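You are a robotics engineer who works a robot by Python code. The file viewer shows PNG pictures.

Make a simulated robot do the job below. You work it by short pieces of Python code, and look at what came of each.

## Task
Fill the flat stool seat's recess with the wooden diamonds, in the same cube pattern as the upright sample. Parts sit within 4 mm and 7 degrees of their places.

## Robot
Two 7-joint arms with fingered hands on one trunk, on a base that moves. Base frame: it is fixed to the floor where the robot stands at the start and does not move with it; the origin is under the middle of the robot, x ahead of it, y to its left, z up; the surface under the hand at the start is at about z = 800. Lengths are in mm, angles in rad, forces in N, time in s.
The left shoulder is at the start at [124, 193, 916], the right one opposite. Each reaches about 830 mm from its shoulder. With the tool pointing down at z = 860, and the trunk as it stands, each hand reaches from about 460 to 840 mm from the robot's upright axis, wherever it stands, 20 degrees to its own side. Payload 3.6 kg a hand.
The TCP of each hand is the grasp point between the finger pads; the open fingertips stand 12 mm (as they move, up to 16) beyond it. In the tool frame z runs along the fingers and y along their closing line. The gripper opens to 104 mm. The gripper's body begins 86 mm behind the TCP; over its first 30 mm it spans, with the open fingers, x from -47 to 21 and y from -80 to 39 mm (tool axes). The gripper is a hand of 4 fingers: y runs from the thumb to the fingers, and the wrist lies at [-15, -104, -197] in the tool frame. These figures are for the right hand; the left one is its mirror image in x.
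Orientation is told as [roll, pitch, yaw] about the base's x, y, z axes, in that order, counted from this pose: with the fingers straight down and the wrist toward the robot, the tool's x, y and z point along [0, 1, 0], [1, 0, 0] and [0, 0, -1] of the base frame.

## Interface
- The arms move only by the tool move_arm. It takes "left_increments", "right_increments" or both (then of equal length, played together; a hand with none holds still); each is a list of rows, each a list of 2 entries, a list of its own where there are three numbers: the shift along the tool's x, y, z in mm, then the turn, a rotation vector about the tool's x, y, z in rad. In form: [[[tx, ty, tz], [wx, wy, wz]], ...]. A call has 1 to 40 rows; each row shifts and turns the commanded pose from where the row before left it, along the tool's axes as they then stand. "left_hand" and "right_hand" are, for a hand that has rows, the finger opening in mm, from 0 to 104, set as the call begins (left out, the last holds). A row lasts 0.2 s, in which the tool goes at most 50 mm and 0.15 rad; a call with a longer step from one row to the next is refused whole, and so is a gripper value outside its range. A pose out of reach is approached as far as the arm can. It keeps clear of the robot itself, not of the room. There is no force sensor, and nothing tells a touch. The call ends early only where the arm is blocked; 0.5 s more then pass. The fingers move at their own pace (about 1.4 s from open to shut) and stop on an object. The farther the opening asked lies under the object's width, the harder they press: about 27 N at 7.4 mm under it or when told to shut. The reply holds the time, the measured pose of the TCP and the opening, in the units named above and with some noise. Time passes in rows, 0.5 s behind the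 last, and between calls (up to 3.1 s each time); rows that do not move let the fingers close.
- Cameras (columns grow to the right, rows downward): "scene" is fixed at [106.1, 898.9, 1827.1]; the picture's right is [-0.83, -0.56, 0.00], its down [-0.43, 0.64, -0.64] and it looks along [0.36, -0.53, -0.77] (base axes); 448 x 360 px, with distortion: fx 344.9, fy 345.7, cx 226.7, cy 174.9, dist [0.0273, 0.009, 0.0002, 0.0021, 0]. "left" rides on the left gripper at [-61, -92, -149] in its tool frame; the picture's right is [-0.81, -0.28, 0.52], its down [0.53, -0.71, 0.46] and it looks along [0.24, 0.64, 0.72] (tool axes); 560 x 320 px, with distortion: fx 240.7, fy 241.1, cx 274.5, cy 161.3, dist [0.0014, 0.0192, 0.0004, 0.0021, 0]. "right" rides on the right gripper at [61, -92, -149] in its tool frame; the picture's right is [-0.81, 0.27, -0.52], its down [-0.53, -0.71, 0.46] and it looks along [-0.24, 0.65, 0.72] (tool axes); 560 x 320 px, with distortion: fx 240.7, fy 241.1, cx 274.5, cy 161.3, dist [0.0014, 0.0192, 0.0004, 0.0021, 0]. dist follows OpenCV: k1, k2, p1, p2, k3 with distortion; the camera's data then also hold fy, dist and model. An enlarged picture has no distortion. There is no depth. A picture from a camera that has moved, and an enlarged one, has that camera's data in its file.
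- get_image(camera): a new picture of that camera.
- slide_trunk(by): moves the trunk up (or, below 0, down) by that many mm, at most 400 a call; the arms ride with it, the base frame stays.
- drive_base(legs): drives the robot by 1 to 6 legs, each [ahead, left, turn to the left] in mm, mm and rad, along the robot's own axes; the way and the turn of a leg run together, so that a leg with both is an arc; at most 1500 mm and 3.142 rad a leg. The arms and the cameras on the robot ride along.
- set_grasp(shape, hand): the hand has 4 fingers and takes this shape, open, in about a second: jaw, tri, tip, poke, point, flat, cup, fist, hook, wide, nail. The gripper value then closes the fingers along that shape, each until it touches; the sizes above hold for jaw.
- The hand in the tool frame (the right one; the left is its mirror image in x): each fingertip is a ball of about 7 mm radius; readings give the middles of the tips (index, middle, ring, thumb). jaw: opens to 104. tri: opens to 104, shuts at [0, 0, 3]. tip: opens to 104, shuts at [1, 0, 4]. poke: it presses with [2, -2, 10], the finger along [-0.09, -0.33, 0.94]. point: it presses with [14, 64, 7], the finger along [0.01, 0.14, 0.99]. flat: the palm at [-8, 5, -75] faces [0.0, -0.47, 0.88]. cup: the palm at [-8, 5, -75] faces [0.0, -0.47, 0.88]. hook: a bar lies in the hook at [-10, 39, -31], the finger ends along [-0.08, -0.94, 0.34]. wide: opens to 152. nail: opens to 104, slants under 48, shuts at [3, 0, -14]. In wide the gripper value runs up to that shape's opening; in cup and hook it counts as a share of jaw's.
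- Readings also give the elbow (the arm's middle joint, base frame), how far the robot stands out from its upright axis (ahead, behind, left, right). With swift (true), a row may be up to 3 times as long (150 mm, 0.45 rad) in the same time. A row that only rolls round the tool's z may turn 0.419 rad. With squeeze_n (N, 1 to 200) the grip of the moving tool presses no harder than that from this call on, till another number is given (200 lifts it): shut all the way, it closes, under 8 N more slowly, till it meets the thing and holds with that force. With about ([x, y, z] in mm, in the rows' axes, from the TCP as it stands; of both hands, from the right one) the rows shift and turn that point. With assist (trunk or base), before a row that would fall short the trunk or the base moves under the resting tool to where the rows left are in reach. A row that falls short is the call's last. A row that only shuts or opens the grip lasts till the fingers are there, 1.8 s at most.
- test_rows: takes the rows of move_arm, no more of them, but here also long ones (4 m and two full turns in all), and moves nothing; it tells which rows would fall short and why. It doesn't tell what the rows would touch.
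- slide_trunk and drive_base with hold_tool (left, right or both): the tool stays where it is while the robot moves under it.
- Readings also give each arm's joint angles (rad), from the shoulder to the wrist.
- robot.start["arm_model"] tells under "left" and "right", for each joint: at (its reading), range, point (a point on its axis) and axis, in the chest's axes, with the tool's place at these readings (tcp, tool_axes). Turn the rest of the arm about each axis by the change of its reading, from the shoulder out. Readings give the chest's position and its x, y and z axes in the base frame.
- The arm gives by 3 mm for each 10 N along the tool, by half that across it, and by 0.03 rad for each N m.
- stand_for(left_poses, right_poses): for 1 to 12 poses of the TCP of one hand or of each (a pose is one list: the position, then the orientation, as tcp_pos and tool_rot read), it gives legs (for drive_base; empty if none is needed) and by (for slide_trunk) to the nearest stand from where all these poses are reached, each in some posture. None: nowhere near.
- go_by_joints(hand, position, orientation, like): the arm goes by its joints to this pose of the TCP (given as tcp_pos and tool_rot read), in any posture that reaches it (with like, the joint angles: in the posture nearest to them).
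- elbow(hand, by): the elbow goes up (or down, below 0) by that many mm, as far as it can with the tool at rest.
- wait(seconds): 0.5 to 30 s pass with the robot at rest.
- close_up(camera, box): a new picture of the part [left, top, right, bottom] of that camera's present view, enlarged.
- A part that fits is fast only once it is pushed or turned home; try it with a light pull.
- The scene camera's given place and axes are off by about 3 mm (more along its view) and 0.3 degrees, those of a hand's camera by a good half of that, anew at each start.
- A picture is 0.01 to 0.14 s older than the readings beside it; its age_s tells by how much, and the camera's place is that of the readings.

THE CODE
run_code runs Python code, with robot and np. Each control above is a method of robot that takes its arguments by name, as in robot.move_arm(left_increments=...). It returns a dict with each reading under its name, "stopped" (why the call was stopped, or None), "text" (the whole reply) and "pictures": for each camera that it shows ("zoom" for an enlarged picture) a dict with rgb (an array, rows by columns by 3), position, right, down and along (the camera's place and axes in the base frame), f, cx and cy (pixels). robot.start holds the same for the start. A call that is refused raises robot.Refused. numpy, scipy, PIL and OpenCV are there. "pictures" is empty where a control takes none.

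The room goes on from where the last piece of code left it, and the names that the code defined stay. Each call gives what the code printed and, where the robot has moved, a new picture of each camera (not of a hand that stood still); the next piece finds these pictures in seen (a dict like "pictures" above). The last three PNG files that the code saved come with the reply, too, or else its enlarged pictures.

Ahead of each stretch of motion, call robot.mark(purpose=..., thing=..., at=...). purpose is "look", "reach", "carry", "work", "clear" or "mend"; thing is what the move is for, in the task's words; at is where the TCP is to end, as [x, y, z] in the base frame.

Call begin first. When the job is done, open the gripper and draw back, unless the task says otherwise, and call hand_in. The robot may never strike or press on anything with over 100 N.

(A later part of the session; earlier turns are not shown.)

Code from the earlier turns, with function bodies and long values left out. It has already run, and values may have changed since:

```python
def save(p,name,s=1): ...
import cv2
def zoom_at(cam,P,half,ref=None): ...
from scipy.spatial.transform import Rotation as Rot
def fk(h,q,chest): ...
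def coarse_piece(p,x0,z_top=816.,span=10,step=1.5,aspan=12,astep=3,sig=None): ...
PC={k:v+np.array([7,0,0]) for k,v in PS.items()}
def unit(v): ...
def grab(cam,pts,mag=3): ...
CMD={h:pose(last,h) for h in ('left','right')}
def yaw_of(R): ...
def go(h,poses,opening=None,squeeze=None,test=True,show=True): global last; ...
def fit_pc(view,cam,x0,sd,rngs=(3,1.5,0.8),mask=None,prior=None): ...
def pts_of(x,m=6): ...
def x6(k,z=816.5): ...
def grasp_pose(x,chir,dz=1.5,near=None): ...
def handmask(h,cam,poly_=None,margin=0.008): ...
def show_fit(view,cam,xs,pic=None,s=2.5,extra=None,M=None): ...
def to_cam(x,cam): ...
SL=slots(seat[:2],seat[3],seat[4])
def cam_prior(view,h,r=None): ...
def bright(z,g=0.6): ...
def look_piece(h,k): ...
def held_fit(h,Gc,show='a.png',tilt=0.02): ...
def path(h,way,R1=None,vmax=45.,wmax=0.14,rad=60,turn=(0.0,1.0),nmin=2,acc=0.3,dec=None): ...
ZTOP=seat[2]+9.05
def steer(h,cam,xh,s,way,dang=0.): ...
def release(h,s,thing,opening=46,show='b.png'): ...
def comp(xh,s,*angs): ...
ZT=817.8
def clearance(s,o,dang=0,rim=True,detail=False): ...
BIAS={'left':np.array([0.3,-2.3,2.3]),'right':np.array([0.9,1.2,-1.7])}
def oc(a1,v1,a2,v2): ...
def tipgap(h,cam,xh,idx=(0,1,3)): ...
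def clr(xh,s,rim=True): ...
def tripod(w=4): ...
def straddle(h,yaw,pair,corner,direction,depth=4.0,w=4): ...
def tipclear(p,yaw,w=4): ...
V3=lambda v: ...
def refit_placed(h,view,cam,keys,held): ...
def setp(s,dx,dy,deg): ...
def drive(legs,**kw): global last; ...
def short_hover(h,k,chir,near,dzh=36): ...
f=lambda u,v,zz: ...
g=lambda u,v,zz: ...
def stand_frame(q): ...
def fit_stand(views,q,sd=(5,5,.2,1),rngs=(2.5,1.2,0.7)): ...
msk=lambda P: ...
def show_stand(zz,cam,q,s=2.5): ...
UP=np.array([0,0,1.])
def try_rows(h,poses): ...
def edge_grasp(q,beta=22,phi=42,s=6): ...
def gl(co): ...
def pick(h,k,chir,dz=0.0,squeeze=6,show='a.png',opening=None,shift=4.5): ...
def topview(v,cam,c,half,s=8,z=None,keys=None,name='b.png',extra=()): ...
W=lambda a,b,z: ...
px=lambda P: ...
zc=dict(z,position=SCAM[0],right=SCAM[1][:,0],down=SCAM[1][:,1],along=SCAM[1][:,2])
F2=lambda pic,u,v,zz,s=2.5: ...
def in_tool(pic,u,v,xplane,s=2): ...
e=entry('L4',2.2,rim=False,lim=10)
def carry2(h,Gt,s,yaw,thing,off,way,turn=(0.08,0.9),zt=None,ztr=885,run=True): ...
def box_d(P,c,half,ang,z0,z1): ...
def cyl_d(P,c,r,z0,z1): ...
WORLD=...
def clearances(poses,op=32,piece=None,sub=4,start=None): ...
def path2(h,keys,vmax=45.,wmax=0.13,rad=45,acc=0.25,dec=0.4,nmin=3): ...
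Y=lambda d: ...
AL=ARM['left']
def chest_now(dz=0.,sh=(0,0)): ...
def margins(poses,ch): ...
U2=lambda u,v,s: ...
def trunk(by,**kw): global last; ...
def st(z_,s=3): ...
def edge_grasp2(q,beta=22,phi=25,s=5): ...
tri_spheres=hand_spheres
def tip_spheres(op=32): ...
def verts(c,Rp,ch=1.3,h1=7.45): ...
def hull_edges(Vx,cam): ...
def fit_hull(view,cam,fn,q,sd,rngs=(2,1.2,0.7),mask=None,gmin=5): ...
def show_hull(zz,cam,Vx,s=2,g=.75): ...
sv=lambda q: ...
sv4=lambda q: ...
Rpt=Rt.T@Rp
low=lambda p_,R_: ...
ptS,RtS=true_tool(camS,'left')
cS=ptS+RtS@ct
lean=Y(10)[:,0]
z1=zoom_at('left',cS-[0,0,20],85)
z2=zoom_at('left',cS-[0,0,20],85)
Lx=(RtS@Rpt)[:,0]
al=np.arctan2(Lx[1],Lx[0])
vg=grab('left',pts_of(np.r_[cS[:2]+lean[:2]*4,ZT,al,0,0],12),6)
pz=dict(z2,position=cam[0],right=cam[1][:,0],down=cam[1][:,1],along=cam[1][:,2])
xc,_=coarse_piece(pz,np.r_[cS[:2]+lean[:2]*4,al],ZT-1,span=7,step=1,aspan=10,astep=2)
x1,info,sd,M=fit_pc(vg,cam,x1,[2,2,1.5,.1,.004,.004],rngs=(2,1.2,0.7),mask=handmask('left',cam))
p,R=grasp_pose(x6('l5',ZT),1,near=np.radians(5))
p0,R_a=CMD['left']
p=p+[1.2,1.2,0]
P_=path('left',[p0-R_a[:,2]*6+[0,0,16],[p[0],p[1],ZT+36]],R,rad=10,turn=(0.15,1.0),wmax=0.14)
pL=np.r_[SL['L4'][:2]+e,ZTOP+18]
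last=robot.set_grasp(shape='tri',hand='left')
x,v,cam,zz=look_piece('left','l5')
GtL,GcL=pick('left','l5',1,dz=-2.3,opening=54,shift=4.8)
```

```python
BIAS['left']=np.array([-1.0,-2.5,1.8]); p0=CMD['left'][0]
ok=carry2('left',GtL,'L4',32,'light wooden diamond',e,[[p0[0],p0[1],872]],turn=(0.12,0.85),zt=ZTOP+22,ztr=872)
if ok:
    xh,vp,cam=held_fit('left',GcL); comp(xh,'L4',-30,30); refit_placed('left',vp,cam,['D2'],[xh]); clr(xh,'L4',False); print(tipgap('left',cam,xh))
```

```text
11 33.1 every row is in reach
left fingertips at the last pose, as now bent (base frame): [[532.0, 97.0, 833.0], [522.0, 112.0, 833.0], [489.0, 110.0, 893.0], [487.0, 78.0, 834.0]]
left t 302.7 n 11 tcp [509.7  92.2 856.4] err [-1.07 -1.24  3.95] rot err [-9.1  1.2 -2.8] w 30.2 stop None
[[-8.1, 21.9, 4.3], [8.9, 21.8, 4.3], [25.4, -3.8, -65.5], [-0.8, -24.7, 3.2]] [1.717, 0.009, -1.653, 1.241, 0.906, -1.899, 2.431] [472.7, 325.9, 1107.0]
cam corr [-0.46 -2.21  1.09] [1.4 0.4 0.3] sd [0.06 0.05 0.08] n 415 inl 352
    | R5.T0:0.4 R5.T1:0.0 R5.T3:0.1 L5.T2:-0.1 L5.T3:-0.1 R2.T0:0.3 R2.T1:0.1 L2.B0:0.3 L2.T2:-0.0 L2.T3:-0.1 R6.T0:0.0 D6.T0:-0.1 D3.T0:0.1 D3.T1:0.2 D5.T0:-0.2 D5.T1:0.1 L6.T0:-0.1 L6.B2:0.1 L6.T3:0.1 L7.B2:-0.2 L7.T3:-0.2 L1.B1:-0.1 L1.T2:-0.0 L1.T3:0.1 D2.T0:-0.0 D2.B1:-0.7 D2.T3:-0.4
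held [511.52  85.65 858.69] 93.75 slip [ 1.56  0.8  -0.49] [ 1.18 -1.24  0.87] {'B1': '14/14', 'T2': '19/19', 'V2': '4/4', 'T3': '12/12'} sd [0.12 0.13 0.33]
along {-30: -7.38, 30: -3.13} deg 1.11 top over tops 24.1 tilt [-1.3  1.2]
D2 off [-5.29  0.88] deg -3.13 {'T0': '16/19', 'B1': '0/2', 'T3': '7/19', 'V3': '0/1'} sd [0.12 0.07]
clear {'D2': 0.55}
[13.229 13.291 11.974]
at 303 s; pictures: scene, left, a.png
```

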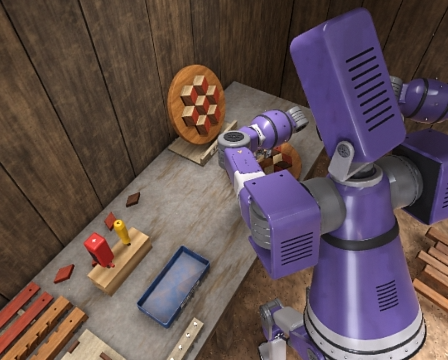

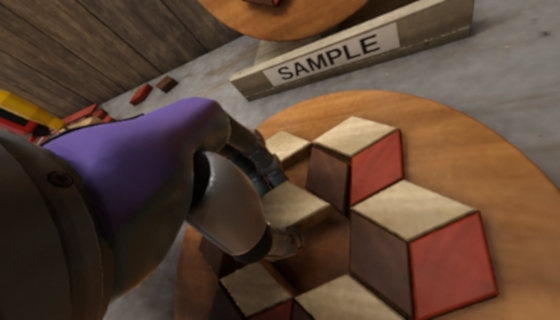

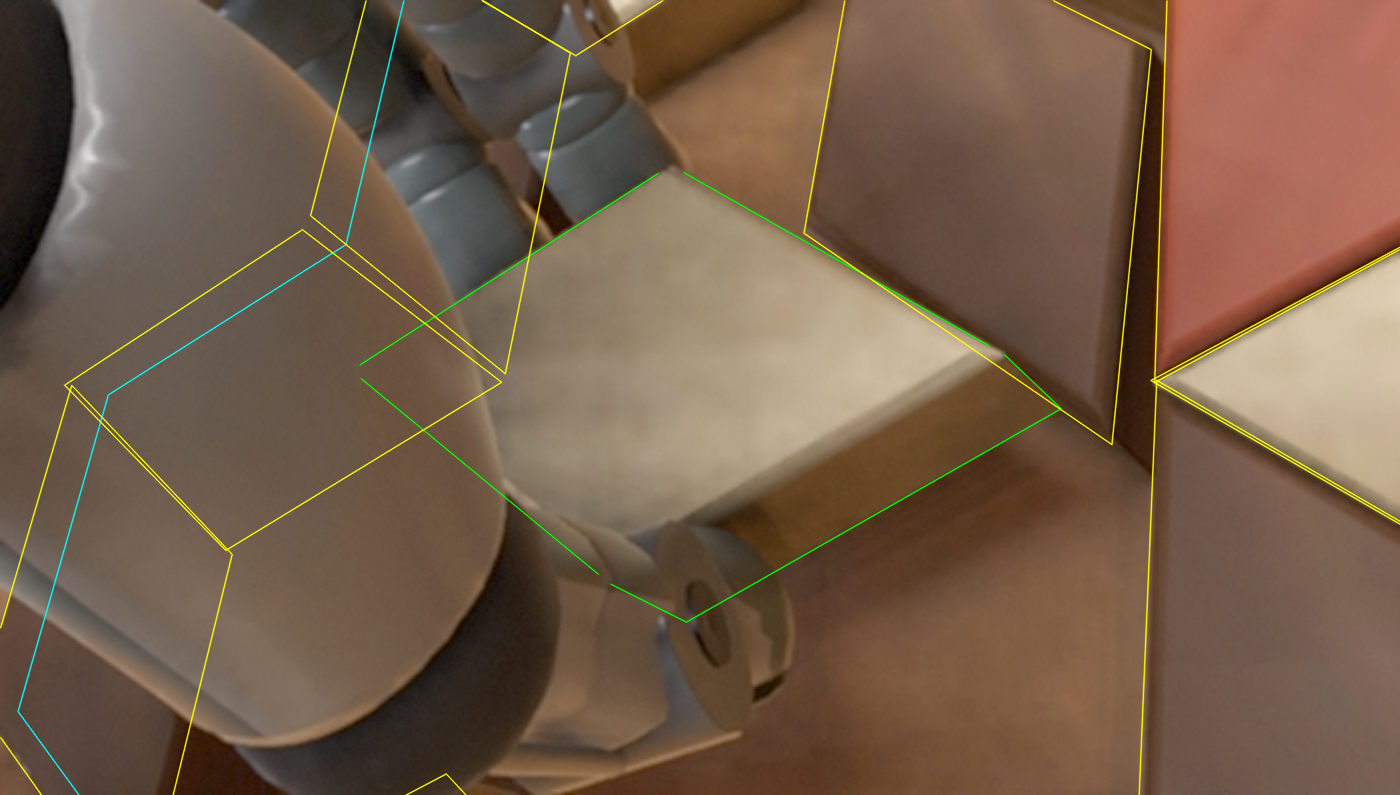

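```python
GcL=to_cam(xh,cam); E=lambda a,b:oc(-30,a,30,b)
for a,b in [(-9.5,-3.5),(-9,-3)]: print(clearance('L4',E(a,b),rim=False,detail=True))
steer('left',cam,xh,'L4',[(E(-9,-3.3),22),(E(-9.3,-3.3),14),(E(-9.3,-3.3),6),(E(-8.5,-3.2),2.2),(E(-5.5,-2.6),1.8),(E(-2.8,-1.6),1.8),(E(-0.8,-0.9),1.8),(E(0.3,-0.6),1.8)])
xh,vp,cam=held_fit('left',GcL); comp(xh,'L4',-30,30); setp('D2',0.2,-0.4,0); refit_placed('left',vp,cam,['D2'],[xh]); clr(xh,'L4',False); print(last['left_fingertips'])
```

```text
{'D2': 3.29}
{'L3': 3.63, 'D2': 2.8}
left t 304.6 n 8 tcp [515.2  88.1 833.6] err [-1.78 -0.49  3.46] rot err [-5.   0.4 -0.4] w 30.6 stop None
cam corr [-0.63 -2.76  1.3 ] [ 0.6  1.  -1.3] sd [0.05 0.04 0.08] n 347 inl 323
    | R5.T0:0.2 R5.T1:0.1 R5.T3:0.1 L5.T2:-0.2 L5.T3:-0.2 R2.T0:0.3 R2.T1:0.0 D7.T0:-0.3 L2.T2:0.0 L2.T3:-0.0 R6.T0:0.0 D6.T0:0.1 D3.T0:0.1 D3.T1:0.2 D3.B2:0.2 D5.T0:-0.2 D5.T1:-0.9 L6.T0:-0.1 L6.B2:0.1 L6.T3:-0.0 L7.B2:1.2 L7.T3:-0.2 L1.B1:0.1 L1.T2:0.0 L1.T3:0.2 D2.T0:-0.6
held [516.25  81.23 835.34] 91.32 slip [-0.23  0.62 -0.32] [-1.32 -0.31  0.72] {'B1': '12/12', 'T2': '19/19', 'V2': '1/1', 'T3': '12/12'} sd [0.12 0.14 0.32]
along {-30: -1.3, 30: -1.73} deg -1.32 top over tops 0.75 tilt [-1.5  1.9]
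D2 off [ 0.62 -0.73] deg -0.63 {'T0': '15/16', 'T3': '8/8'} sd [0.11 0.11]
clear {'L5': 2.87, 'R2': 2.88, 'L3': 1.75, 'D5': 0.97, 'D1': 2.45, 'D2': 2.5}
[[-9.7, 21.5, 3.6], [8.9, 21.8, 4.3], [25.4, -3.8, -65.5], [0.2, -25.3, 3.7]]
at 305 s; pictures: scene, left, a.png
```

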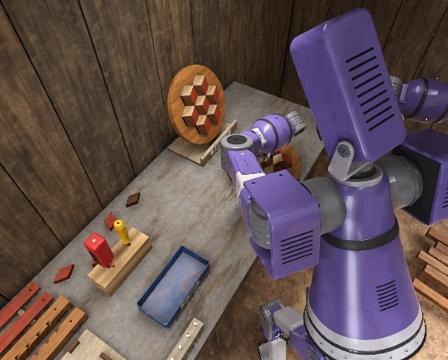

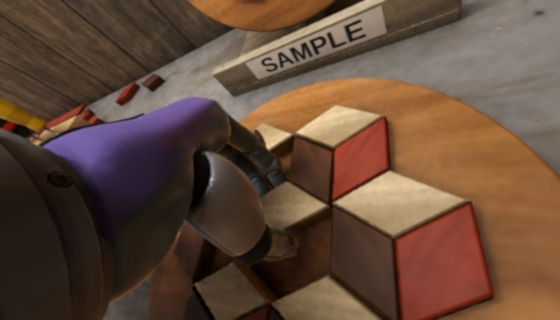

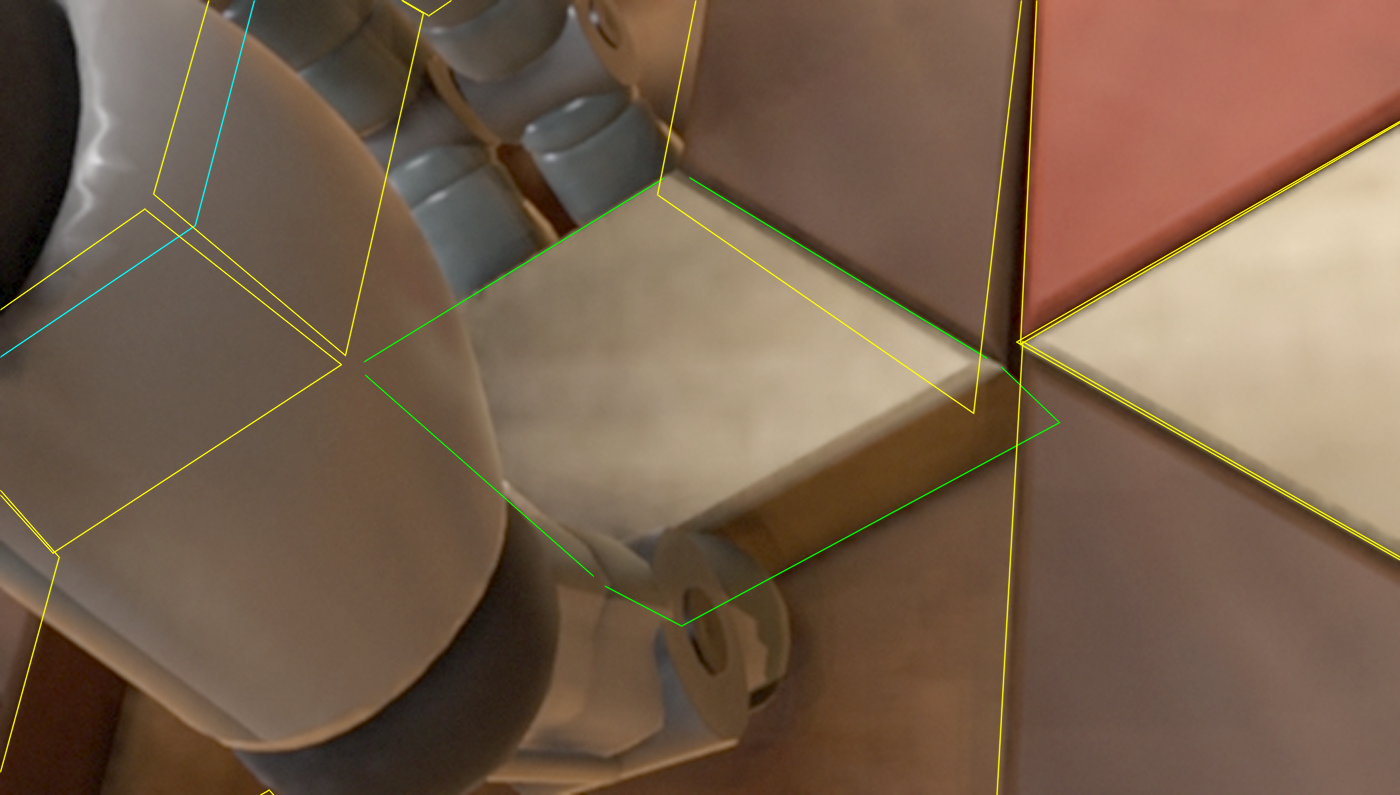

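```python
GcL=to_cam(xh,cam); xh0=xh.copy(); xh0[4:]=0
steer('left',cam,xh0,'L4',[(E(0.3,-0.5),1.0),(E(1.3,0.1),0.9)])
setp('D2',0.0,-0.2,-0.5)
xh,vp,cam=held_fit('left',GcL,tilt=0.008); comp(xh,'L4',-30,30); print(xh[:2]-SL['L4'][:2]); refit_placed('left',vp,cam,['D2','L2','R2'],[xh]); clr(xh,'L4',False); print(last['left_fingertips'])
```

```text
left t 305.4 n 2 tcp [516.4  85.1 833.2] err [-2.56 -2.36  2.91] rot err [-4.4 -0.5 -1.5] w 31.3 stop None
cam corr [ 0.38 -1.16  1.96] [0.9 1.4 0.9] sd [0.05 0.04 0.08] n 376 inl 303
    | R5.T0:0.4 R5.T1:0.1 R5.T2:0.2 R5.T3:0.0 L5.T2:-0.1 L5.T3:-0.1 R2.T0:0.3 R2.T1:0.0 D7.T0:-0.4 L2.T2:0.0 L2.T3:0.0 R6.T0:0.0 D6.T0:0.1 D3.T0:0.1 D3.T1:0.2 D3.B2:0.2 D5.T0:-0.1 D5.T1:-0.5 L6.T0:-0.1 L6.B2:0.0 L6.T3:-0.0 L7.T3:-0.1 L1.B1:0.1 L1.T2:-0.1 L1.T3:0.2 D2.T0:-0.5 D2.T3:0.6
held [518.63  80.41 835.82] 92.5 slip [ 0.05 -0.04 -0.13] [-0.21  0.03  0.12] {'B1': '12/12', 'T2': '19/19', 'V2': '2/4', 'T3': '12/12'} sd [0.1  0.12 0.27]
along {-30: 1.16, 30: -0.19} deg -0.14 top over tops 1.24 tilt [-1.5  2. ]
[ 1.19  -0.893]
D2 off [ 0.55 -0.93] deg 0.04 {'T0': '14/15', 'T3': '4/4'} sd [0.15 0.12]
L2 off [0.52 0.28] deg 0.07 {'T2': '19/19', 'T3': '19/19'} sd [0.05 0.12]
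R2 off [ 0.85 -0.64] deg 0.99 {'T0': '18/19', 'V0': '2/2', 'T1': '15/19'} sd [0.1  0.06]
clear {'L5': -0.21, 'R2': 0.66, 'L3': 2.27, 'D5': 0.05, 'D1': 2.82, 'D2': 0.18}
[[-9.7, 21.5, 3.6], [8.9, 21.8, 4.3], [25.4, -3.8, -65.5], [0.2, -25.3, 3.7]]
at 305 s; pictures: scene, a.png
```

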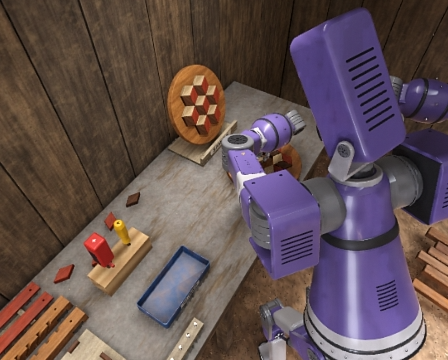

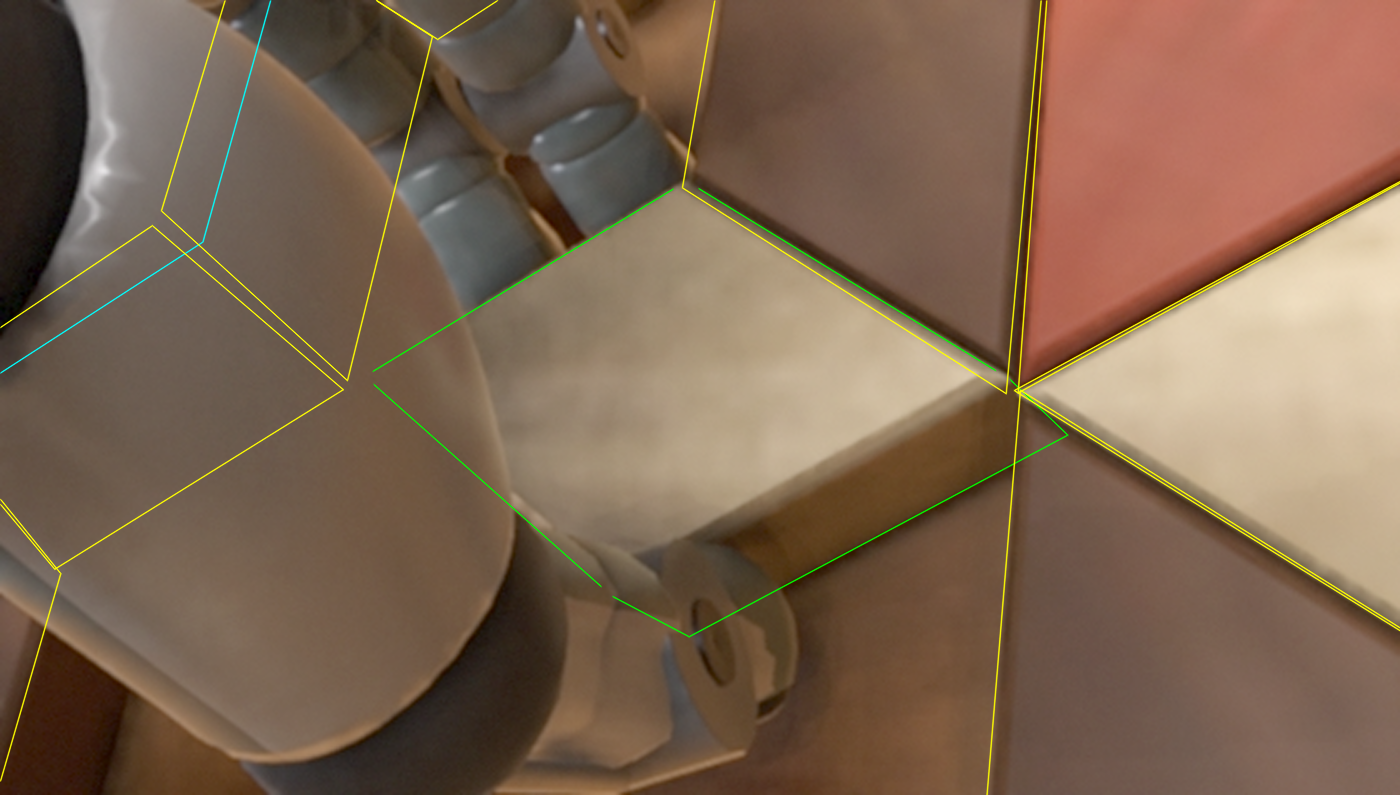

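```python
def fore_clear(q=None,ch=None,dz=0):
    q=last['left_joint angles'] if q is None else q; ch=ch or chest_now(); _,_,pts,ax=fk('left',q,ch); W_=pts[5]; d=unit(pts[4]-W_)
    S=np.array([[0,50],[45,42],[70,55],[100,62],[125,62],[150,62],[190,50],[240,50],[290,60]],float); P=W_+S[:,:1]*d+[0,0,dz]; P[-1]=pts[3]+[0,0,dz]
    return {k:(round(float((WORLD[k](P)-S[:,1]).min()),1),int(S[(WORLD[k](P)-S[:,1]).argmin(),0])) for k in ('red','yellow','disc') if (WORLD[k](P)-S[:,1]).min()<120}
def swivels(p_,R_,ch=None,step=3):
    ch=ch or chest_now(); q_,mg,E_=AL.solve(p_,R_,ch,False,72)
    for i in range(0,72,step):
        if mg[i].min()>0 and E_[i,2]>950: print('  elbow',E_[i].round(),'margin',mg[i].min().round(2),fore_clear(q_[i],ch))
go('left',[CMD['left']],opening=0,squeeze=1)
release('left','L4','light wooden diamond',opening=44); setp('L4',1.0,-0.8,0)
p,R=grasp_pose(x6('d2',ZT),-1,dz=-2,near=np.radians(-30)); swivels(p,R)
p0,R_a=CMD['left']
P_=path2('left',[(p0+[0,0,55],R_a),([600,300,900],Y(10)),([p[0]-8,p[1]-8,925],R)],rad=40,acc=0.2,dec=0.3)
print(len(P_),clearances(P_,op=54),margins(P_,chest_now()))
```

```text
left t 306.1 n 1 tcp [516.3  85.  833.5] err [-2.66 -2.46  3.21] rot err [-6.1 -1.6 -3.5] w 30.5 stop None
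left t 307.6 n 1 tcp [516.5  84.9 833.5] err [-2.46 -2.56  3.21] rot err [-6.1 -1.6 -1.5] w 42.1 stop None
  elbow [ 545.  425. 1213.] margin 0.16 {'red': (113.7, 0), 'yellow': (48.6, 0)}
  elbow [ 534.  397. 1181.] margin 0.34 {'red': (113.6, 0), 'yellow': (48.6, 0)}
  elbow [ 520.  379. 1144.] margin 0.45 {'red': (113.6, 0), 'yellow': (48.6, 0)}
  elbow [ 504.  371. 1104.] margin 0.4 {'red': (113.6, 0), 'yellow': (48.5, 0)}
  elbow [ 488.  375. 1064.] margin 0.37 {'red': (113.5, 0), 'yellow': (48.5, 0)}
  elbow [ 471.  390. 1026.] margin 0.38 {'red': (113.5, 0), 'yellow': (48.5, 0)}
  elbow [456. 415. 993.] margin 0.43 {'red': (113.5, 0), 'yellow': (48.5, 0)}
  elbow [444. 449. 968.] margin 0.5 {'red': (113.5, 0), 'yellow': (48.5, 0)}
  elbow [435. 488. 952.] margin 0.6 {'red': (113.5, 0), 'yellow': (40.4, 70)}
  elbow [428. 575. 951.] margin 0.72 {'red': (83.7, 100), 'yellow': (12.2, 100)}
  elbow [432. 616. 966.] margin 0.81 {'red': (64.1, 125), 'yellow': (-3.2, 100)}
  elbow [439. 651. 990.] margin 0.92 {'red': (44.3, 150), 'yellow': (-17.1, 100)}
  elbow [ 450.  679. 1021.] margin 1.05 {'red': (26.6, 150), 'yellow': (-27.7, 100)}
  elbow [ 464.  698. 1059.] margin 1.14 {'red': (13.5, 150), 'yellow': (-28.2, 100)}
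  elbow [ 479.  705. 1099.] margin 1.14 {'red': (11.3, 150), 'yellow': (-18.3, 100)}
  elbow [ 496.  701. 1139.] margin 1.14 {'red': (22.9, 150), 'yellow': (-3.7, 100)}
  elbow [ 512.  686. 1177.] margin 0.44 {'red': (43.3, 150), 'yellow': (12.2, 100)}
16 {'wall': (36.9, 15, (9, 48, -34))} [0.33, 0.36, 0.44, 0.44, 0.42, 0.45, 0.44, 0.41, 0.42, 0.47, 0.55, 0.65, 0.76, 0.84, 0.9, 0.93]
at 308 s; pictures: scene, left, b.png
```

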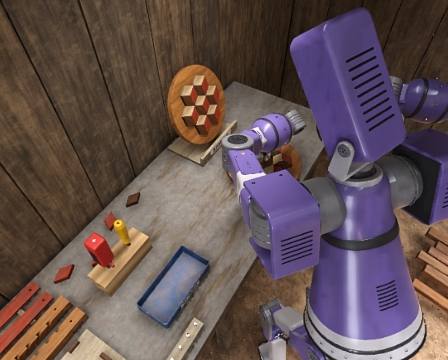

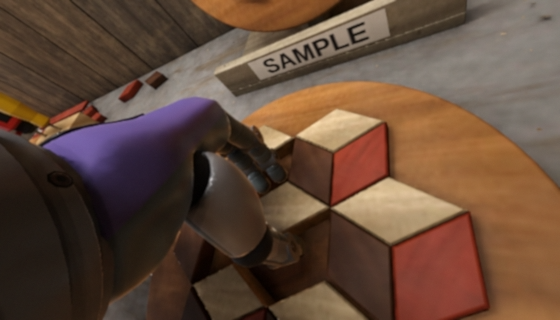

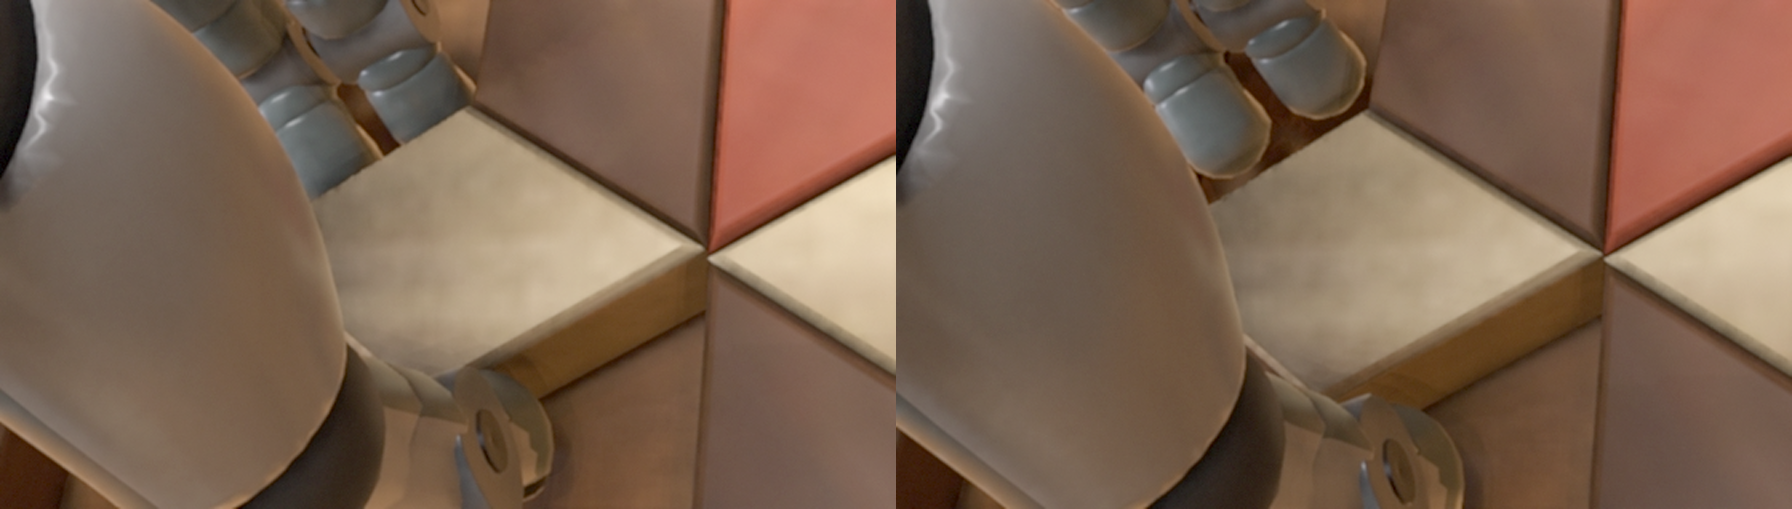

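```python
def swivels(p_,R_,ch=None,step=3,lo=1040):
    ch=ch or chest_now(); r_=AL.solve(p_,R_,ch,False,72)
    if r_ is None: print('  out of reach'); return
    q1,m1,E_=r_; q2_,m2,_=AL.solve(p_,R_,ch,True,72); o=[]
    for i in range(0,72,step):
        if E_[i,2]>lo and max(m1[i].min(),m2[i].min())>0:
            fc=fore_clear(q1[i],ch); o.append('(%d,%d):%d[%.1f/%.1f]'%(E_[i,1],E_[i,2],min([v_[0] for v_ in fc.values()]+[120]),m1[i].min(),m2[i].min()))
    print('  ',' '.join(o))
RY=lambda d:Rot.from_rotvec([0,np.radians(d),0]).as_matrix()
print('lean check',(Y(0)@RY(15)@AL.wt).round())
for k,yw,rolls in [('d2',-29.7,(0,12,18)),('r5',73,(0,-12,12)),('r5',13,(18,25)),('r7',97.3,(0,12,20,30)),('r6',-31.7,(0,-12))]:
    for ro in rolls:
        R_=Y(yw)@RY(ro); p_=np.r_[PC[k][:2],ZT-1]; print(k,yw,ro,clearances([(p_,R_)],op=86 if k=='r7' else 54,start=(p_+[0,0,60],R_))); swivels(p_,R_)
# how well does a least-motion model predict the arm's elbow?
def track(q,poses,ch,start,sub=4):
    q=np.array(q,float); lo,hi=AL.lo,AL.hi; out=[]; L=[start]+list(poses)
    for (pa,Ra),(pb,Rb) in zip(L[:-1],L[1:]):
        rv=Rot.from_matrix(Ra.T@Rb).as_rotvec()
        for f_ in np.arange(1,sub+1)/sub:
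            p_=pa+(pb-pa)*f_; R_=Ra@Rot.from_rotvec(rv*f_).as_matrix()
            for it in range(3):
                pp,RR,pts,ax=fk('left',q,ch); e_=np.r_[(p_-pp)/300,Rot.from_matrix(R_@RR.T).as_rotvec()]; Jc=np.r_[np.cross(ax,pp-pts).T/300,ax.T]
                q=np.clip(q+Jc.T@np.linalg.solve(Jc@Jc.T+1e-4*np.eye(6),e_),lo,hi)
        out.append(q.copy())
    return out
qa=[1.258,0.99,-1.312,2.035,0.401,-1.536,1.796]; pa=np.array([617.4,342.7,816.1])
qq=track(qa,[(pa+[0,0,56],Y(4.5)),(np.array([509.7,92.2,872]),Y(33)),(np.array([509.7,92.2,856.4]),Y(33))],chest_now(),(pa,Y(4.5)),sub=10); print(qq[-1].round(2),fk('left',qq[-1],chest_now())[2][3].round(),'was [1.717,0.009,-1.653,1.241,0.906,-1.899,2.431] (473,326,1107)')
```

```text
lean check [-104.  -37.  194.]
d2 -29.7 0 {'wall': (26.7, 0, (9, 48, -34))}
   (429,1213):46[0.2/0.2] (401,1181):46[0.3/0.3] (382,1145):46[0.5/0.5] (374,1105):46[0.4/0.4] (378,1065):46[0.4/0.2] (697,1058):-29[1.2/-0.0] (705,1098):-19[1.2/0.1] (702,1138):-4[1.2/0.2] (687,1176):11[0.5/0.3]
d2 -29.7 12 {'wall': (30.3, 0, (9, 48, -34))}
   (426,1241):69[0.0/0.0] (389,1214):69[0.2/0.2] (362,1179):68[0.4/0.4] (345,1138):68[0.3/0.3] (341,1095):68[0.3/0.3] (349,1052):68[0.3/0.2] (696,1063):-8[1.0/0.2] (701,1106):-1[1.0/0.4] (693,1149):11[0.9/0.5] (674,1188):27[0.3/0.3]
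d2 -29.7 18 {'wall': (32.1, 0, (9, 48, -34))}
   (407,1240):82[0.0/0.0] (371,1211):82[0.2/0.2] (345,1174):82[0.3/0.3] (330,1132):82[0.3/0.3] (327,1088):82[0.2/0.2] (337,1045):82[0.2/0.2] (693,1064):0[1.0/0.3] (696,1108):6[1.0/0.4] (686,1151):20[0.8/0.4] (664,1191):36[0.2/0.2]
r5 73 0 {'wall': (29.6, 0, (-61, -92, -149))}
   (418,1196):111[-0.2/0.1] (395,1170):111[0.3/0.3] (381,1139):111[0.5/0.5] (376,1106):111[0.4/0.4] (379,1073):111[0.4/0.4] (392,1042):110[0.4/0.4] (643,1065):-5[0.4/0.2] (649,1098):5[0.5/0.5] (645,1131):23[0.6/0.6] (632,1162):41[0.5/0.5] (611,1190):58[0.1/0.1]
r5 73 -12 {}
   (400,1205):80[-0.0/0.2] (374,1173):80[0.4/0.4] (358,1136):80[0.4/0.4] (353,1097):80[0.3/0.3] (359,1057):80[0.3/0.3] (679,1059):-13[0.5/0.2] (684,1099):-5[0.6/0.4] (678,1138):10[0.6/0.5] (661,1175):25[0.4/0.4]
r5 73 12 {'wall': (1.2, 0, (-61, -92, -149))}
   (448,1168):120[-0.3/0.1] (432,1152):120[0.0/0.3] (421,1132):120[0.3/0.5] (416,1111):120[0.6/0.6] (417,1089):120[0.5/0.5] (425,1067):117[0.6/0.6] (437,1048):110[0.6/0.6] (580,1052):23[0.3/-0.0] (590,1072):21[0.3/0.2] (595,1093):26[0.4/0.4] (594,1116):37[0.5/0.5] (587,1137):51[0.5/0.5] (575,1156):67[0.3/0.3] (557,1171):82[0.0/0.0]
r5 13 18 {'wall': (22.4, 0, (-9, 48, -34))}
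   (405,1210):64[0.2/0.2] (378,1177):64[0.4/0.4] (361,1139):64[0.4/0.4] (355,1098):64[0.3/0.3] (361,1057):64[0.3/0.3] (691,1059):-17[0.7/0.1] (697,1100):-10[0.8/0.3] (692,1141):3[0.9/0.4] (674,1179):18[0.4/0.4]
r5 13 25 {'wall': (21.6, 0, (-9, 48, -34))}
   (394,1201):86[-0.2/0.2] (369,1170):86[0.4/0.4] (353,1133):86[0.4/0.4] (349,1093):86[0.3/0.3] (355,1054):86[0.3/0.3] (675,1057):-9[0.6/0.1] (680,1097):-3[0.7/0.2] (673,1136):11[0.8/0.4] (656,1173):28[0.4/0.4]
r7 97.3 0 {'block': (8.8, 0, (27, 32, -52)), 'red': (14.1, 0, (37, 10, -100)), 'yellow': (13.4, 0, (15, -65, -145))}
   (475,1211):21[-0.2/0.1] (447,1183):21[0.2/0.3] (426,1149):21[0.5/0.5] (416,1113):21[0.6/0.6] (415,1075):21[0.5/0.5] (425,1040):21[0.5/0.5] (705,1054):-39[0.2/0.2] (716,1091):-25[0.3/0.3] (716,1128):-14[0.4/0.4] (706,1164):-3[0.5/0.5] (687,1195):6[0.1/0.1]
r7 97.3 12 {'block': (20.2, 0, (27, 32, -52)), 'red': (33.3, 0, (27, 32, -52)), 'yellow': (43.6, 0, (15, -65, -145)), 'wall': (29.9, 0, (-61, -92, -149))}
   (504,1187):44[-0.3/0.1] (482,1167):44[0.0/0.3] (466,1142):43[0.3/0.4] (457,1115):40[0.6/0.6] (456,1087):35[0.7/0.7] (462,1060):27[0.7/0.7] (670,1061):-36[0.1/0.1] (679,1088):-25[0.2/0.2] (681,1116):-12[0.3/0.3] (675,1144):0[0.4/0.4] (661,1168):11[0.4/0.4]
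r7 97.3 20 {'block': (27.3, 0, (27, 12, -42)), 'red': (40.8, 0, (27, 12, -42)), 'wall': (12.4, 0, (-61, -92, -149))}
   (517,1143):40[-0.0/0.2] (506,1128):38[0.2/0.4] (500,1111):35[0.5/0.6] (498,1093):30[0.6/0.6] (501,1076):25[0.6/0.6] (509,1060):18[0.5/0.5] (521,1047):8[0.4/0.4] (608,1043):-44[0.1/-0.2] (622,1055):-40[0.1/-0.1] (633,1070):-32[0.1/0.1] (640,1088):-22[0.2/0.2] (642,1105):-11[0.3/0.3] (639,1123):0[0.3/0.3] (631,1139):10[0.4/0.4] (619,1152):18[0.2/0.2]
r7 97.3 30 {'block': (27.7, 0, (9, 48, 4)), 'wall': (-6.5, 0, (-61, -92, -149))}
  out of reach
r6 -31.7 0 {'red': (36.1, 0, (-61, -92, -149))}
   (692,1109):-11[0.2/0.2] (690,1103):-17[0.3/0.3] (689,1097):-21[0.3/0.3] (690,1092):-22[0.3/0.1] (692,1087):-20[0.3/-0.2] (695,1084):-16[0.3/-0.1] (699,1082):-10[0.3/0.1] (703,1081):-4[0.3/0.3] (708,1081):2[0.3/0.3] (713,1084):7[0.3/0.3] (717,1087):12[0.3/0.3] (721,1092):17[0.3/0.3] (724,1097):21[0.3/0.3] (726,1103):23[0.3/0.3] (727,1109):25[0.3/0.3] (726,1114):26[0.1/0.3] (724,1119):25[-0.2/0.3] (721,1122):23[-0.1/0.3] (717,1125):20[0.2/0.3]
r6 -31.7 -12 {}
  out of reach
[ 1.59  0.   -1.46  1.23  0.69 -2.    2.32] [ 464.  332. 1077.] was [1.717,0.009,-1.653,1.241,0.906,-1.899,2.431] (473,326,1107)
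at 308 s; pictures: none, as the robot has not moved
```

```python
b0=np.array([81.6,404.4,-0.621]); ch0=chest_now(); loc=Rot.from_euler('z',-b0[2]).as_matrix()
def chest_base(b,dz=0):
    Rb=Rot.from_euler('z',np.radians(b[2])).as_matrix()
    return np.r_[b[0],b[1],dz]+Rb@loc@(ch0[0]-np.r_[b0[:2],0]),Rb@loc@ch0[1]
def outer(p_,R_,ch,angs=(-10,15,40)):
    """forearm clearance and joint margin with the elbow out, at some heights of its swing"""
    r_=AL.solve(p_,R_,ch,False,72)
    if r_ is None: return 'far'
    q1,m1,E_=r_; m2=AL.solve(p_,R_,ch,True,72)[1]; S_=ch[0]+ch[1]@AL.S; t_=unit(p_+R_@AL.wt-S_); l_=unit(np.cross(UP,t_)); u_=np.cross(t_,l_)
    a_=np.degrees(np.arctan2((E_-S_)@u_,(E_-S_)@l_)); o=[]
    for an in angs:
        i=np.abs(a_-an).argmin(); o.append('%d[%.1f]'%(min([v_[0] for v_ in fore_clear(q1[i],ch).values()]+[120]),max(m1[i].min(),m2[i].min())))
    return ' '.join(o)+' d%d'%np.linalg.norm(p_+R_@AL.wt-S_)
RX=lambda d:Rot.from_rotvec([np.radians(d),0,0]).as_matrix()
print('pitch check',(Y(0)@RX(-30)@AL.wt).round())
for tcp_,yw,el in [([615.7,343.8,855.8],4.8,[515.6,641.0,1091.8]),([509.7,92.2,856.4],33,[472.7,325.9,1107.0])]:
    S_=ch0[0]+ch0[1]@AL.S; t_=unit(np.array(tcp_)+Y(yw)@AL.wt-S_); l_=unit(np.cross(UP,t_)); print('swing seen',np.degrees(np.arctan2((el-S_)@np.cross(t_,l_),(el-S_)@l_)).round())
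g_=lambda k,dz=-1:np.r_[PC[k][:2],ZT+dz]
cases={'d2':(g_('d2'),Y(-29.7)),'d2r':(g_('d2'),Y(-29.7)@RY(10)),'r5+':(g_('r5'),Y(73)),'r5-':(g_('r5'),Y(13)),'r7':(g_('r7'),Y(97.3)@RY(8)),'r7drag':(g_('r7',12),Y(100)@RX(-30)),'r7tip':(g_('r7',-6),Y(50)@RY(45))}
for b in [(82,404,-35.6),(90,300,-35.6),(95,250,-35.6),(90,300,-50),(90,250,-50),(100,200,-35.6),(90,300,-65)]:
    ch=chest_base(b); print(b,(ch[0]+ch[1]@AL.S).round())
    print('    ',{k:outer(*v_,ch) for k,v_ in cases.items()})
    print('    ',{s+str(y):outer(np.r_[SL[s][:2],ZTOP+10],Y(y),ch) for s,y in [('D4',-87),('R3',-87),('R1',-87),('R4',-87),('R3',33),('R1',33)]})
for b in [(82,404,-35.6),(82,450,-35.6),(82,470,-35.6),(70,480,-45)]:
    ch=chest_base(b); print(b,'r6',outer(g_('r6')+[-2.4,-3.8,0],Y(-31.7),ch),'R1',outer(np.r_[SL['R1'][:2],ZTOP+10],Y(33),ch),'R4',outer(np.r_[SL['R4'][:2],ZTOP+10],Y(33),ch))
```

```text
pitch check [-189.   15.  119.]
swing seen -7.0
swing seen -6.0
(82, 404, -35.6) [ 247.  521. 1200.]
     {'d2': '-27[1.1] -4[1.1] 20[0.1] d502', 'd2r': '-10[1.0] 8[1.0] 36[-0.0] d485', 'r5+': '-3[0.4] 23[0.6] 53[0.2] d536', 'r5-': '-30[1.0] -12[1.0] 5[-0.0] d485', 'r7': '-29[0.2] -7[0.4] 12[0.3] d543', 'r7drag': '-19[-0.0] -17[0.1] 8[0.3] d555', 'r7tip': '-35[0.2] -23[0.3] -1[0.5] d562'}
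     {'D4-87': '120[0.8] 120[0.6] 120[0.2] d433', 'R3-87': '109[0.7] 120[0.6] 120[0.1] d406', 'R1-87': '111[1.0] 103[0.6] 102[0.2] d470', 'R4-87': '120[0.8] 120[0.6] 120[0.2] d461', 'R333': '120[0.0] 120[0.3] 120[0.3] d480', 'R133': '120[0.2] 120[0.4] 120[0.2] d532'}
(90, 300, -35.6) [ 255.  417. 1200.]
     {'d2': '-8[1.2] 5[1.2] 25[0.0] d513', 'd2r': '10[1.1] 21[1.1] 44[-0.2] d490', 'r5+': '21[0.5] 38[0.7] 63[0.2] d536', 'r5-': '-18[1.2] -5[1.1] 6[-0.5] d504', 'r7': '-25[0.4] -7[0.5] 11[0.4] d563', 'r7drag': '11[0.2] 9[0.2] 25[0.4] d558', 'r7tip': '-3[0.4] -1[0.5] 15[0.6] d570'}
     {'D4-87': '120[0.4] 120[0.4] 120[0.0] d358', 'R3-87': '114[0.4] 120[0.4] 120[-0.0] d336', 'R1-87': '111[0.6] 99[0.5] 94[0.0] d401', 'R4-87': '120[0.5] 120[0.5] 119[0.1] d382', 'R333': '120[-0.1] 120[0.2] 120[0.2] d386', 'R133': '120[0.0] 120[0.3] 120[0.2] d440'}
(95, 250, -35.6) [ 260.  367. 1200.]
     {'d2': '3[1.2] 14[1.0] 31[-0.1] d524', 'd2r': '22[1.1] 29[1.1] 47[-0.3] d499', 'r5+': '37[0.6] 50[0.8] 71[0.1] d542', 'r5-': '-11[1.2] -2[1.0] 6[-0.2] d519', 'r7': '-17[0.5] -4[0.6] 11[0.7] d577', 'r7drag': '27[0.3] 24[0.3] 35[0.5] d566', 'r7tip': '14[0.5] 14[0.6] 24[0.7] d579'}
     {'D4-87': '120[0.3] 120[0.3] 120[-0.0] d327', 'R3-87': '120[0.3] 120[0.3] 120[-0.1] d309', 'R1-87': '115[0.5] 102[0.5] 93[-0.0] d373', 'R4-87': '120[0.4] 119[0.4] 114[0.0] d348', 'R333': '120[-0.1] 110[0.3] 120[0.1] d343', 'R133': '120[-0.0] 107[0.3] 120[0.1] d398'}
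(90, 300, -50) [ 279.  372. 1200.]
     {'d2': '-1[0.8] 11[0.4] 30[-0.4] d506', 'd2r': '18[0.9] 24[0.5] 45[-0.4] d481', 'r5+': '27[0.5] 41[0.7] 66[-0.9] d523', 'r5-': '-14[0.8] -4[0.4] 6[-0.2] d501', 'r7': '-22[0.4] -5[0.6] 14[0.3] d559', 'r7drag': '19[0.2] 14[0.3] 27[0.4] d548', 'r7tip': '2[0.5] 4[0.5] 21[0.7] d562'}
     {'D4-87': '120[0.3] 120[0.3] 110[-0.1] d316', 'R3-87': '115[0.2] 120[0.2] 120[-0.3] d297', 'R1-87': '111[0.5] 95[0.5] 85[-0.2] d361', 'R4-87': '120[0.4] 109[0.4] 104[-0.1] d338', 'R333': '118[-0.1] 94[0.2] 120[0.1] d341', 'R133': '110[-0.0] 93[0.3] 120[0.1] d393'}
(90, 250, -50) [ 279.  322. 1200.]
     {'d2': '12[0.8] 20[0.5] 34[-0.1] d526', 'd2r': '32[0.8] 38[0.4] 52[-0.3] d500', 'r5+': '46[0.6] 56[0.7] 75[-0.3] d538', 'r5-': '-5[0.8] 1[0.4] 6[-0.0] d525', 'r7': '-8[0.5] 1[0.7] 15[0.7] d582', 'r7drag': '37[0.3] 33[0.4] 44[0.5] d564', 'r7tip': '24[0.6] 24[0.7] 32[0.7] d579'}
     {'D4-87': '120[0.2] 120[0.2] 113[-0.3] d293', 'R3-87': '120[0.1] 120[0.1] 120[-0.5] d278', 'R1-87': '116[0.4] 105[0.4] 90[-0.3] d341', 'R4-87': '120[0.3] 118[0.3] 104[-0.1] d310', 'R333': '111[-0.1] 83[0.2] 120[0.0] d301', 'R133': '106[-0.0] 83[0.3] 120[0.0] d354'}
(100, 200, -35.6) [ 265.  317. 1200.]
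     {'d2': '16[1.1] 23[0.9] 35[0.2] d540', 'd2r': '36[1.2] 41[1.0] 54[-0.4] d513', 'r5+': '52[0.7] 60[0.8] 77[0.3] d552', 'r5-': '-2[1.1] 4[0.9] 6[-1.0] d538', 'r7': '1[0.4] 8[0.4] 17[0.4] d596', 'r7drag': '45[0.4] 42[0.5] 48[0.6] d577', 'r7tip': '34[0.5] 34[0.5] 40[0.5] d593'}
     {'D4-87': '120[0.2] 120[0.2] 120[-0.2] d301', 'R3-87': '120[0.2] 120[0.2] 120[-0.2] d288', 'R1-87': '116[0.4] 109[0.4] 95[-0.1] d350', 'R4-87': '120[0.3] 120[0.3] 111[-0.0] d318', 'R333': '120[-0.1] 94[0.2] 120[0.1] d302', 'R133': '120[-0.1] 96[0.2] 120[0.1] d357'}
(90, 300, -65) [ 291.  321. 1200.]
     {'d2': '10[0.6] 18[0.3] 33[-0.1] d517', 'd2r': '31[0.6] 35[0.3] 51[-0.1] d490', 'r5+': '42[0.6] 54[0.3] 75[-0.1] d528', 'r5-': '-6[0.5] 2[0.2] 6[-0.1] d516', 'r7': '-12[0.5] 0[0.4] 16[0.2] d573', 'r7drag': '34[0.3] 29[0.4] 39[0.4] d555', 'r7tip': '20[0.6] 18[0.6] 28[0.5] d570'}
     {'D4-87': '120[0.2] 120[0.2] 108[-0.4] d283', 'R3-87': '120[0.1] 120[0.1] 120[-0.4] d269', 'R1-87': '116[0.3] 99[0.3] 84[-0.2] d330', 'R4-87': '120[0.2] 108[0.2] 97[-0.5] d301', 'R333': '101[-0.2] 70[0.2] 120[-0.0] d296', 'R133': '99[-0.1] 70[0.2] 114[-0.0] d347'}
(82, 404, -35.6) r6 27[0.4] 31[0.4] 31[0.4] d596 R1 120[0.2] 120[0.4] 120[0.2] d532 R4 120[0.1] 120[0.2] 120[0.1] d547
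(82, 450, -35.6) r6 52[0.8] 57[0.8] 56[0.8] d570 R1 120[0.2] 120[0.2] 120[0.1] d572 R4 120[0.0] 120[0.0] 120[-0.1] d590
(82, 470, -35.6) r6 61[0.9] 65[0.8] 64[0.8] d560 R1 120[0.1] 120[0.1] 120[0.0] d590 R4 far
(70, 480, -45) r6 54[0.9] 59[0.7] 59[0.3] d566 R1 120[0.2] 120[0.4] 120[0.3] d572 R4 120[0.2] 120[0.2] 120[0.1] d590
at 308 s; pictures: none, as the robot has not moved
```

```python
def path_fore(P,ch=None):
    ch=ch or chest_now(); Q=track(last['left_joint angles'],P,ch,CMD['left'],sub=3)
    return [min([v_[0] for v_ in fore_clear(q_,ch).values()]+[120]) for q_ in Q],fk('left',Q[-1],ch)[2][3].round(),Q[-1].round(2)
p,R=grasp_pose(x6('r6',ZT),-1,dz=-0.5,near=np.radians(-30)); print(p,np.degrees(yaw_of(R)))
print('slat corners',[F2(zc,u_,v_,820)[:2] for u_,v_ in [(50,800),(133,860),(203,838),(12,768)]])
p0,R_a=CMD['left']; pb=p+[1,2,-2]
P_=path2('left',[(p0+[0,0,55],R_a),([610,290,915],Y(12)),([790,520,955],Y(-22)),([790,740,955],R),([pb[0],pb[1],935],R),([pb[0],pb[1],pb[2]+42],R)],rad=45,acc=0.18,dec=0.25,vmax=48)
print(len(P_),clearances(P_+[(pb,R)],op=54)); print(path_fore(P_+[(pb,R)])); print(try_rows('left',P_+[(pb,R),(pb-[0,0,3],R)]))
```

```text
[769.397 809.47  817.3  ] -31.692924646274452
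slat corners [array([767.6, 880.7]), array([730.3, 878.2]), array([717.9, 861.3]), array([786.3, 881. ])]
26 {'red': (34.3, 26, (-61, -92, -149)), 'wall': (31.2, 16, (9, 48, -34))}
([120, 120, 120, 120, 120, 120, 120, 120, 120, 120, 120, 120, 114.0, 103.9, 95.6, 86.4, 80.0, 80.2, 82.0, 89.2, 97.1, 95.9, 83.3, 70.6, 62.6, 58.9, 28.6], array([ 469.,  729., 1123.]), array([ 1.07,  1.34, -1.44,  0.39,  2.86, -0.92, -1.47]))
left hand would fall short: row 25 (row 25: joint 5 at its end (1 is at the shoulder); short by 13.0 mm and 0.0 rad; another posture of the arm reaches the last pose; with assist the robot looks for a place from which the rows are in reach)
left fingertips at the last pose, as now bent (base frame): [[789.0, 787.0, 806.0], [798.0, 802.0, 807.0], [776.0, 835.0, 867.0], [744.0, 825.0, 808.0]]
at 308 s; pictures: scene
```

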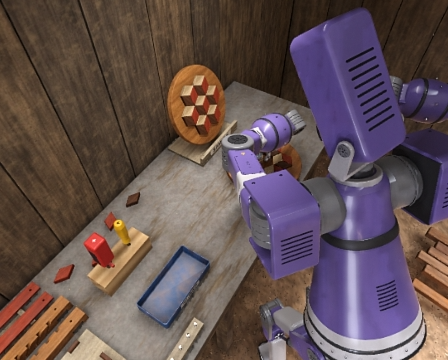

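```python
pr1=np.r_[SL['R1'][:2]+[4,-4],ZTOP+12]
for b in [(82,450,-35.6),(82,460,-40),(85,470,-42),(85,485,-45)]:
    ch=chest_base(b); keepc=CMD['left']; CMD['left']=(np.array([560,200,900.]),Y(25))
    q0=track(last['left_joint angles'],[(p0+[0,0,55],R_a),CMD['left']],ch,keepc,sub=10)[-1]
    Pt=path2('left',[([790,520,955],Y(-22)),([790,740,955],R),([pb[0],pb[1],935],R),([pb[0],pb[1],pb[2]+42],R)],rad=45,acc=0.18,dec=0.25,vmax=48)+[(pb,R)]
    Q=track(q0,Pt,ch,CMD['left'],sub=3); CMD['left']=keepc
    Qb=track(Q[-1],Pt[::-1][1:]+[(pr1+[0,0,40],Y(33)),(pr1,Y(33))],ch,Pt[-1],sub=4)
    print(b,outer(pb,R,ch),outer(pr1,Y(33),ch),Q[-1].round(2),fore_clear(Q[-1],ch),Qb[-1].round(2))
```

```text
(82, 450, -35.6) 52[0.8] 57[0.8] 56[0.8] d573 120[0.2] 120[0.2] 120[0.1] d577 [ 1.7   1.48 -2.16  0.81  2.86 -0.65 -1.43] {'red': (57.4, 100)} [ 1.68 -0.17 -1.55  0.78  0.75 -1.76  2.16]
(82, 460, -40) 53[0.8] 58[0.8] 58[0.7] d568 120[0.2] 120[0.3] 120[0.2] d571 [ 2.33  1.62 -2.57  0.89  2.86 -0.61 -1.41] {'red': (60.0, 100)} [ 1.71 -0.07 -1.59  0.84  0.83 -1.77  2.22]
(85, 470, -42) 56[0.9] 61[0.7] 61[0.3] d561 120[0.2] 120[0.3] 120[0.2] d572 [ 2.51  1.79 -2.57  0.95  2.55 -0.63 -1.17] {'red': (64.4, 100)} [ 1.71 -0.06 -1.59  0.83  0.83 -1.77  2.22]
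(85, 485, -45) 59[0.9] 65[0.6] 65[0.2] d554 120[0.2] 120[0.3] 120[0.3] d575 [ 2.51  1.91 -2.5   1.    2.3  -0.65 -1.04] {'red': (65.8, 100)} [ 1.71 -0.04 -1.59  0.79  0.85 -1.76  2.22]
at 308 s; pictures: none, as the robot has not moved
```

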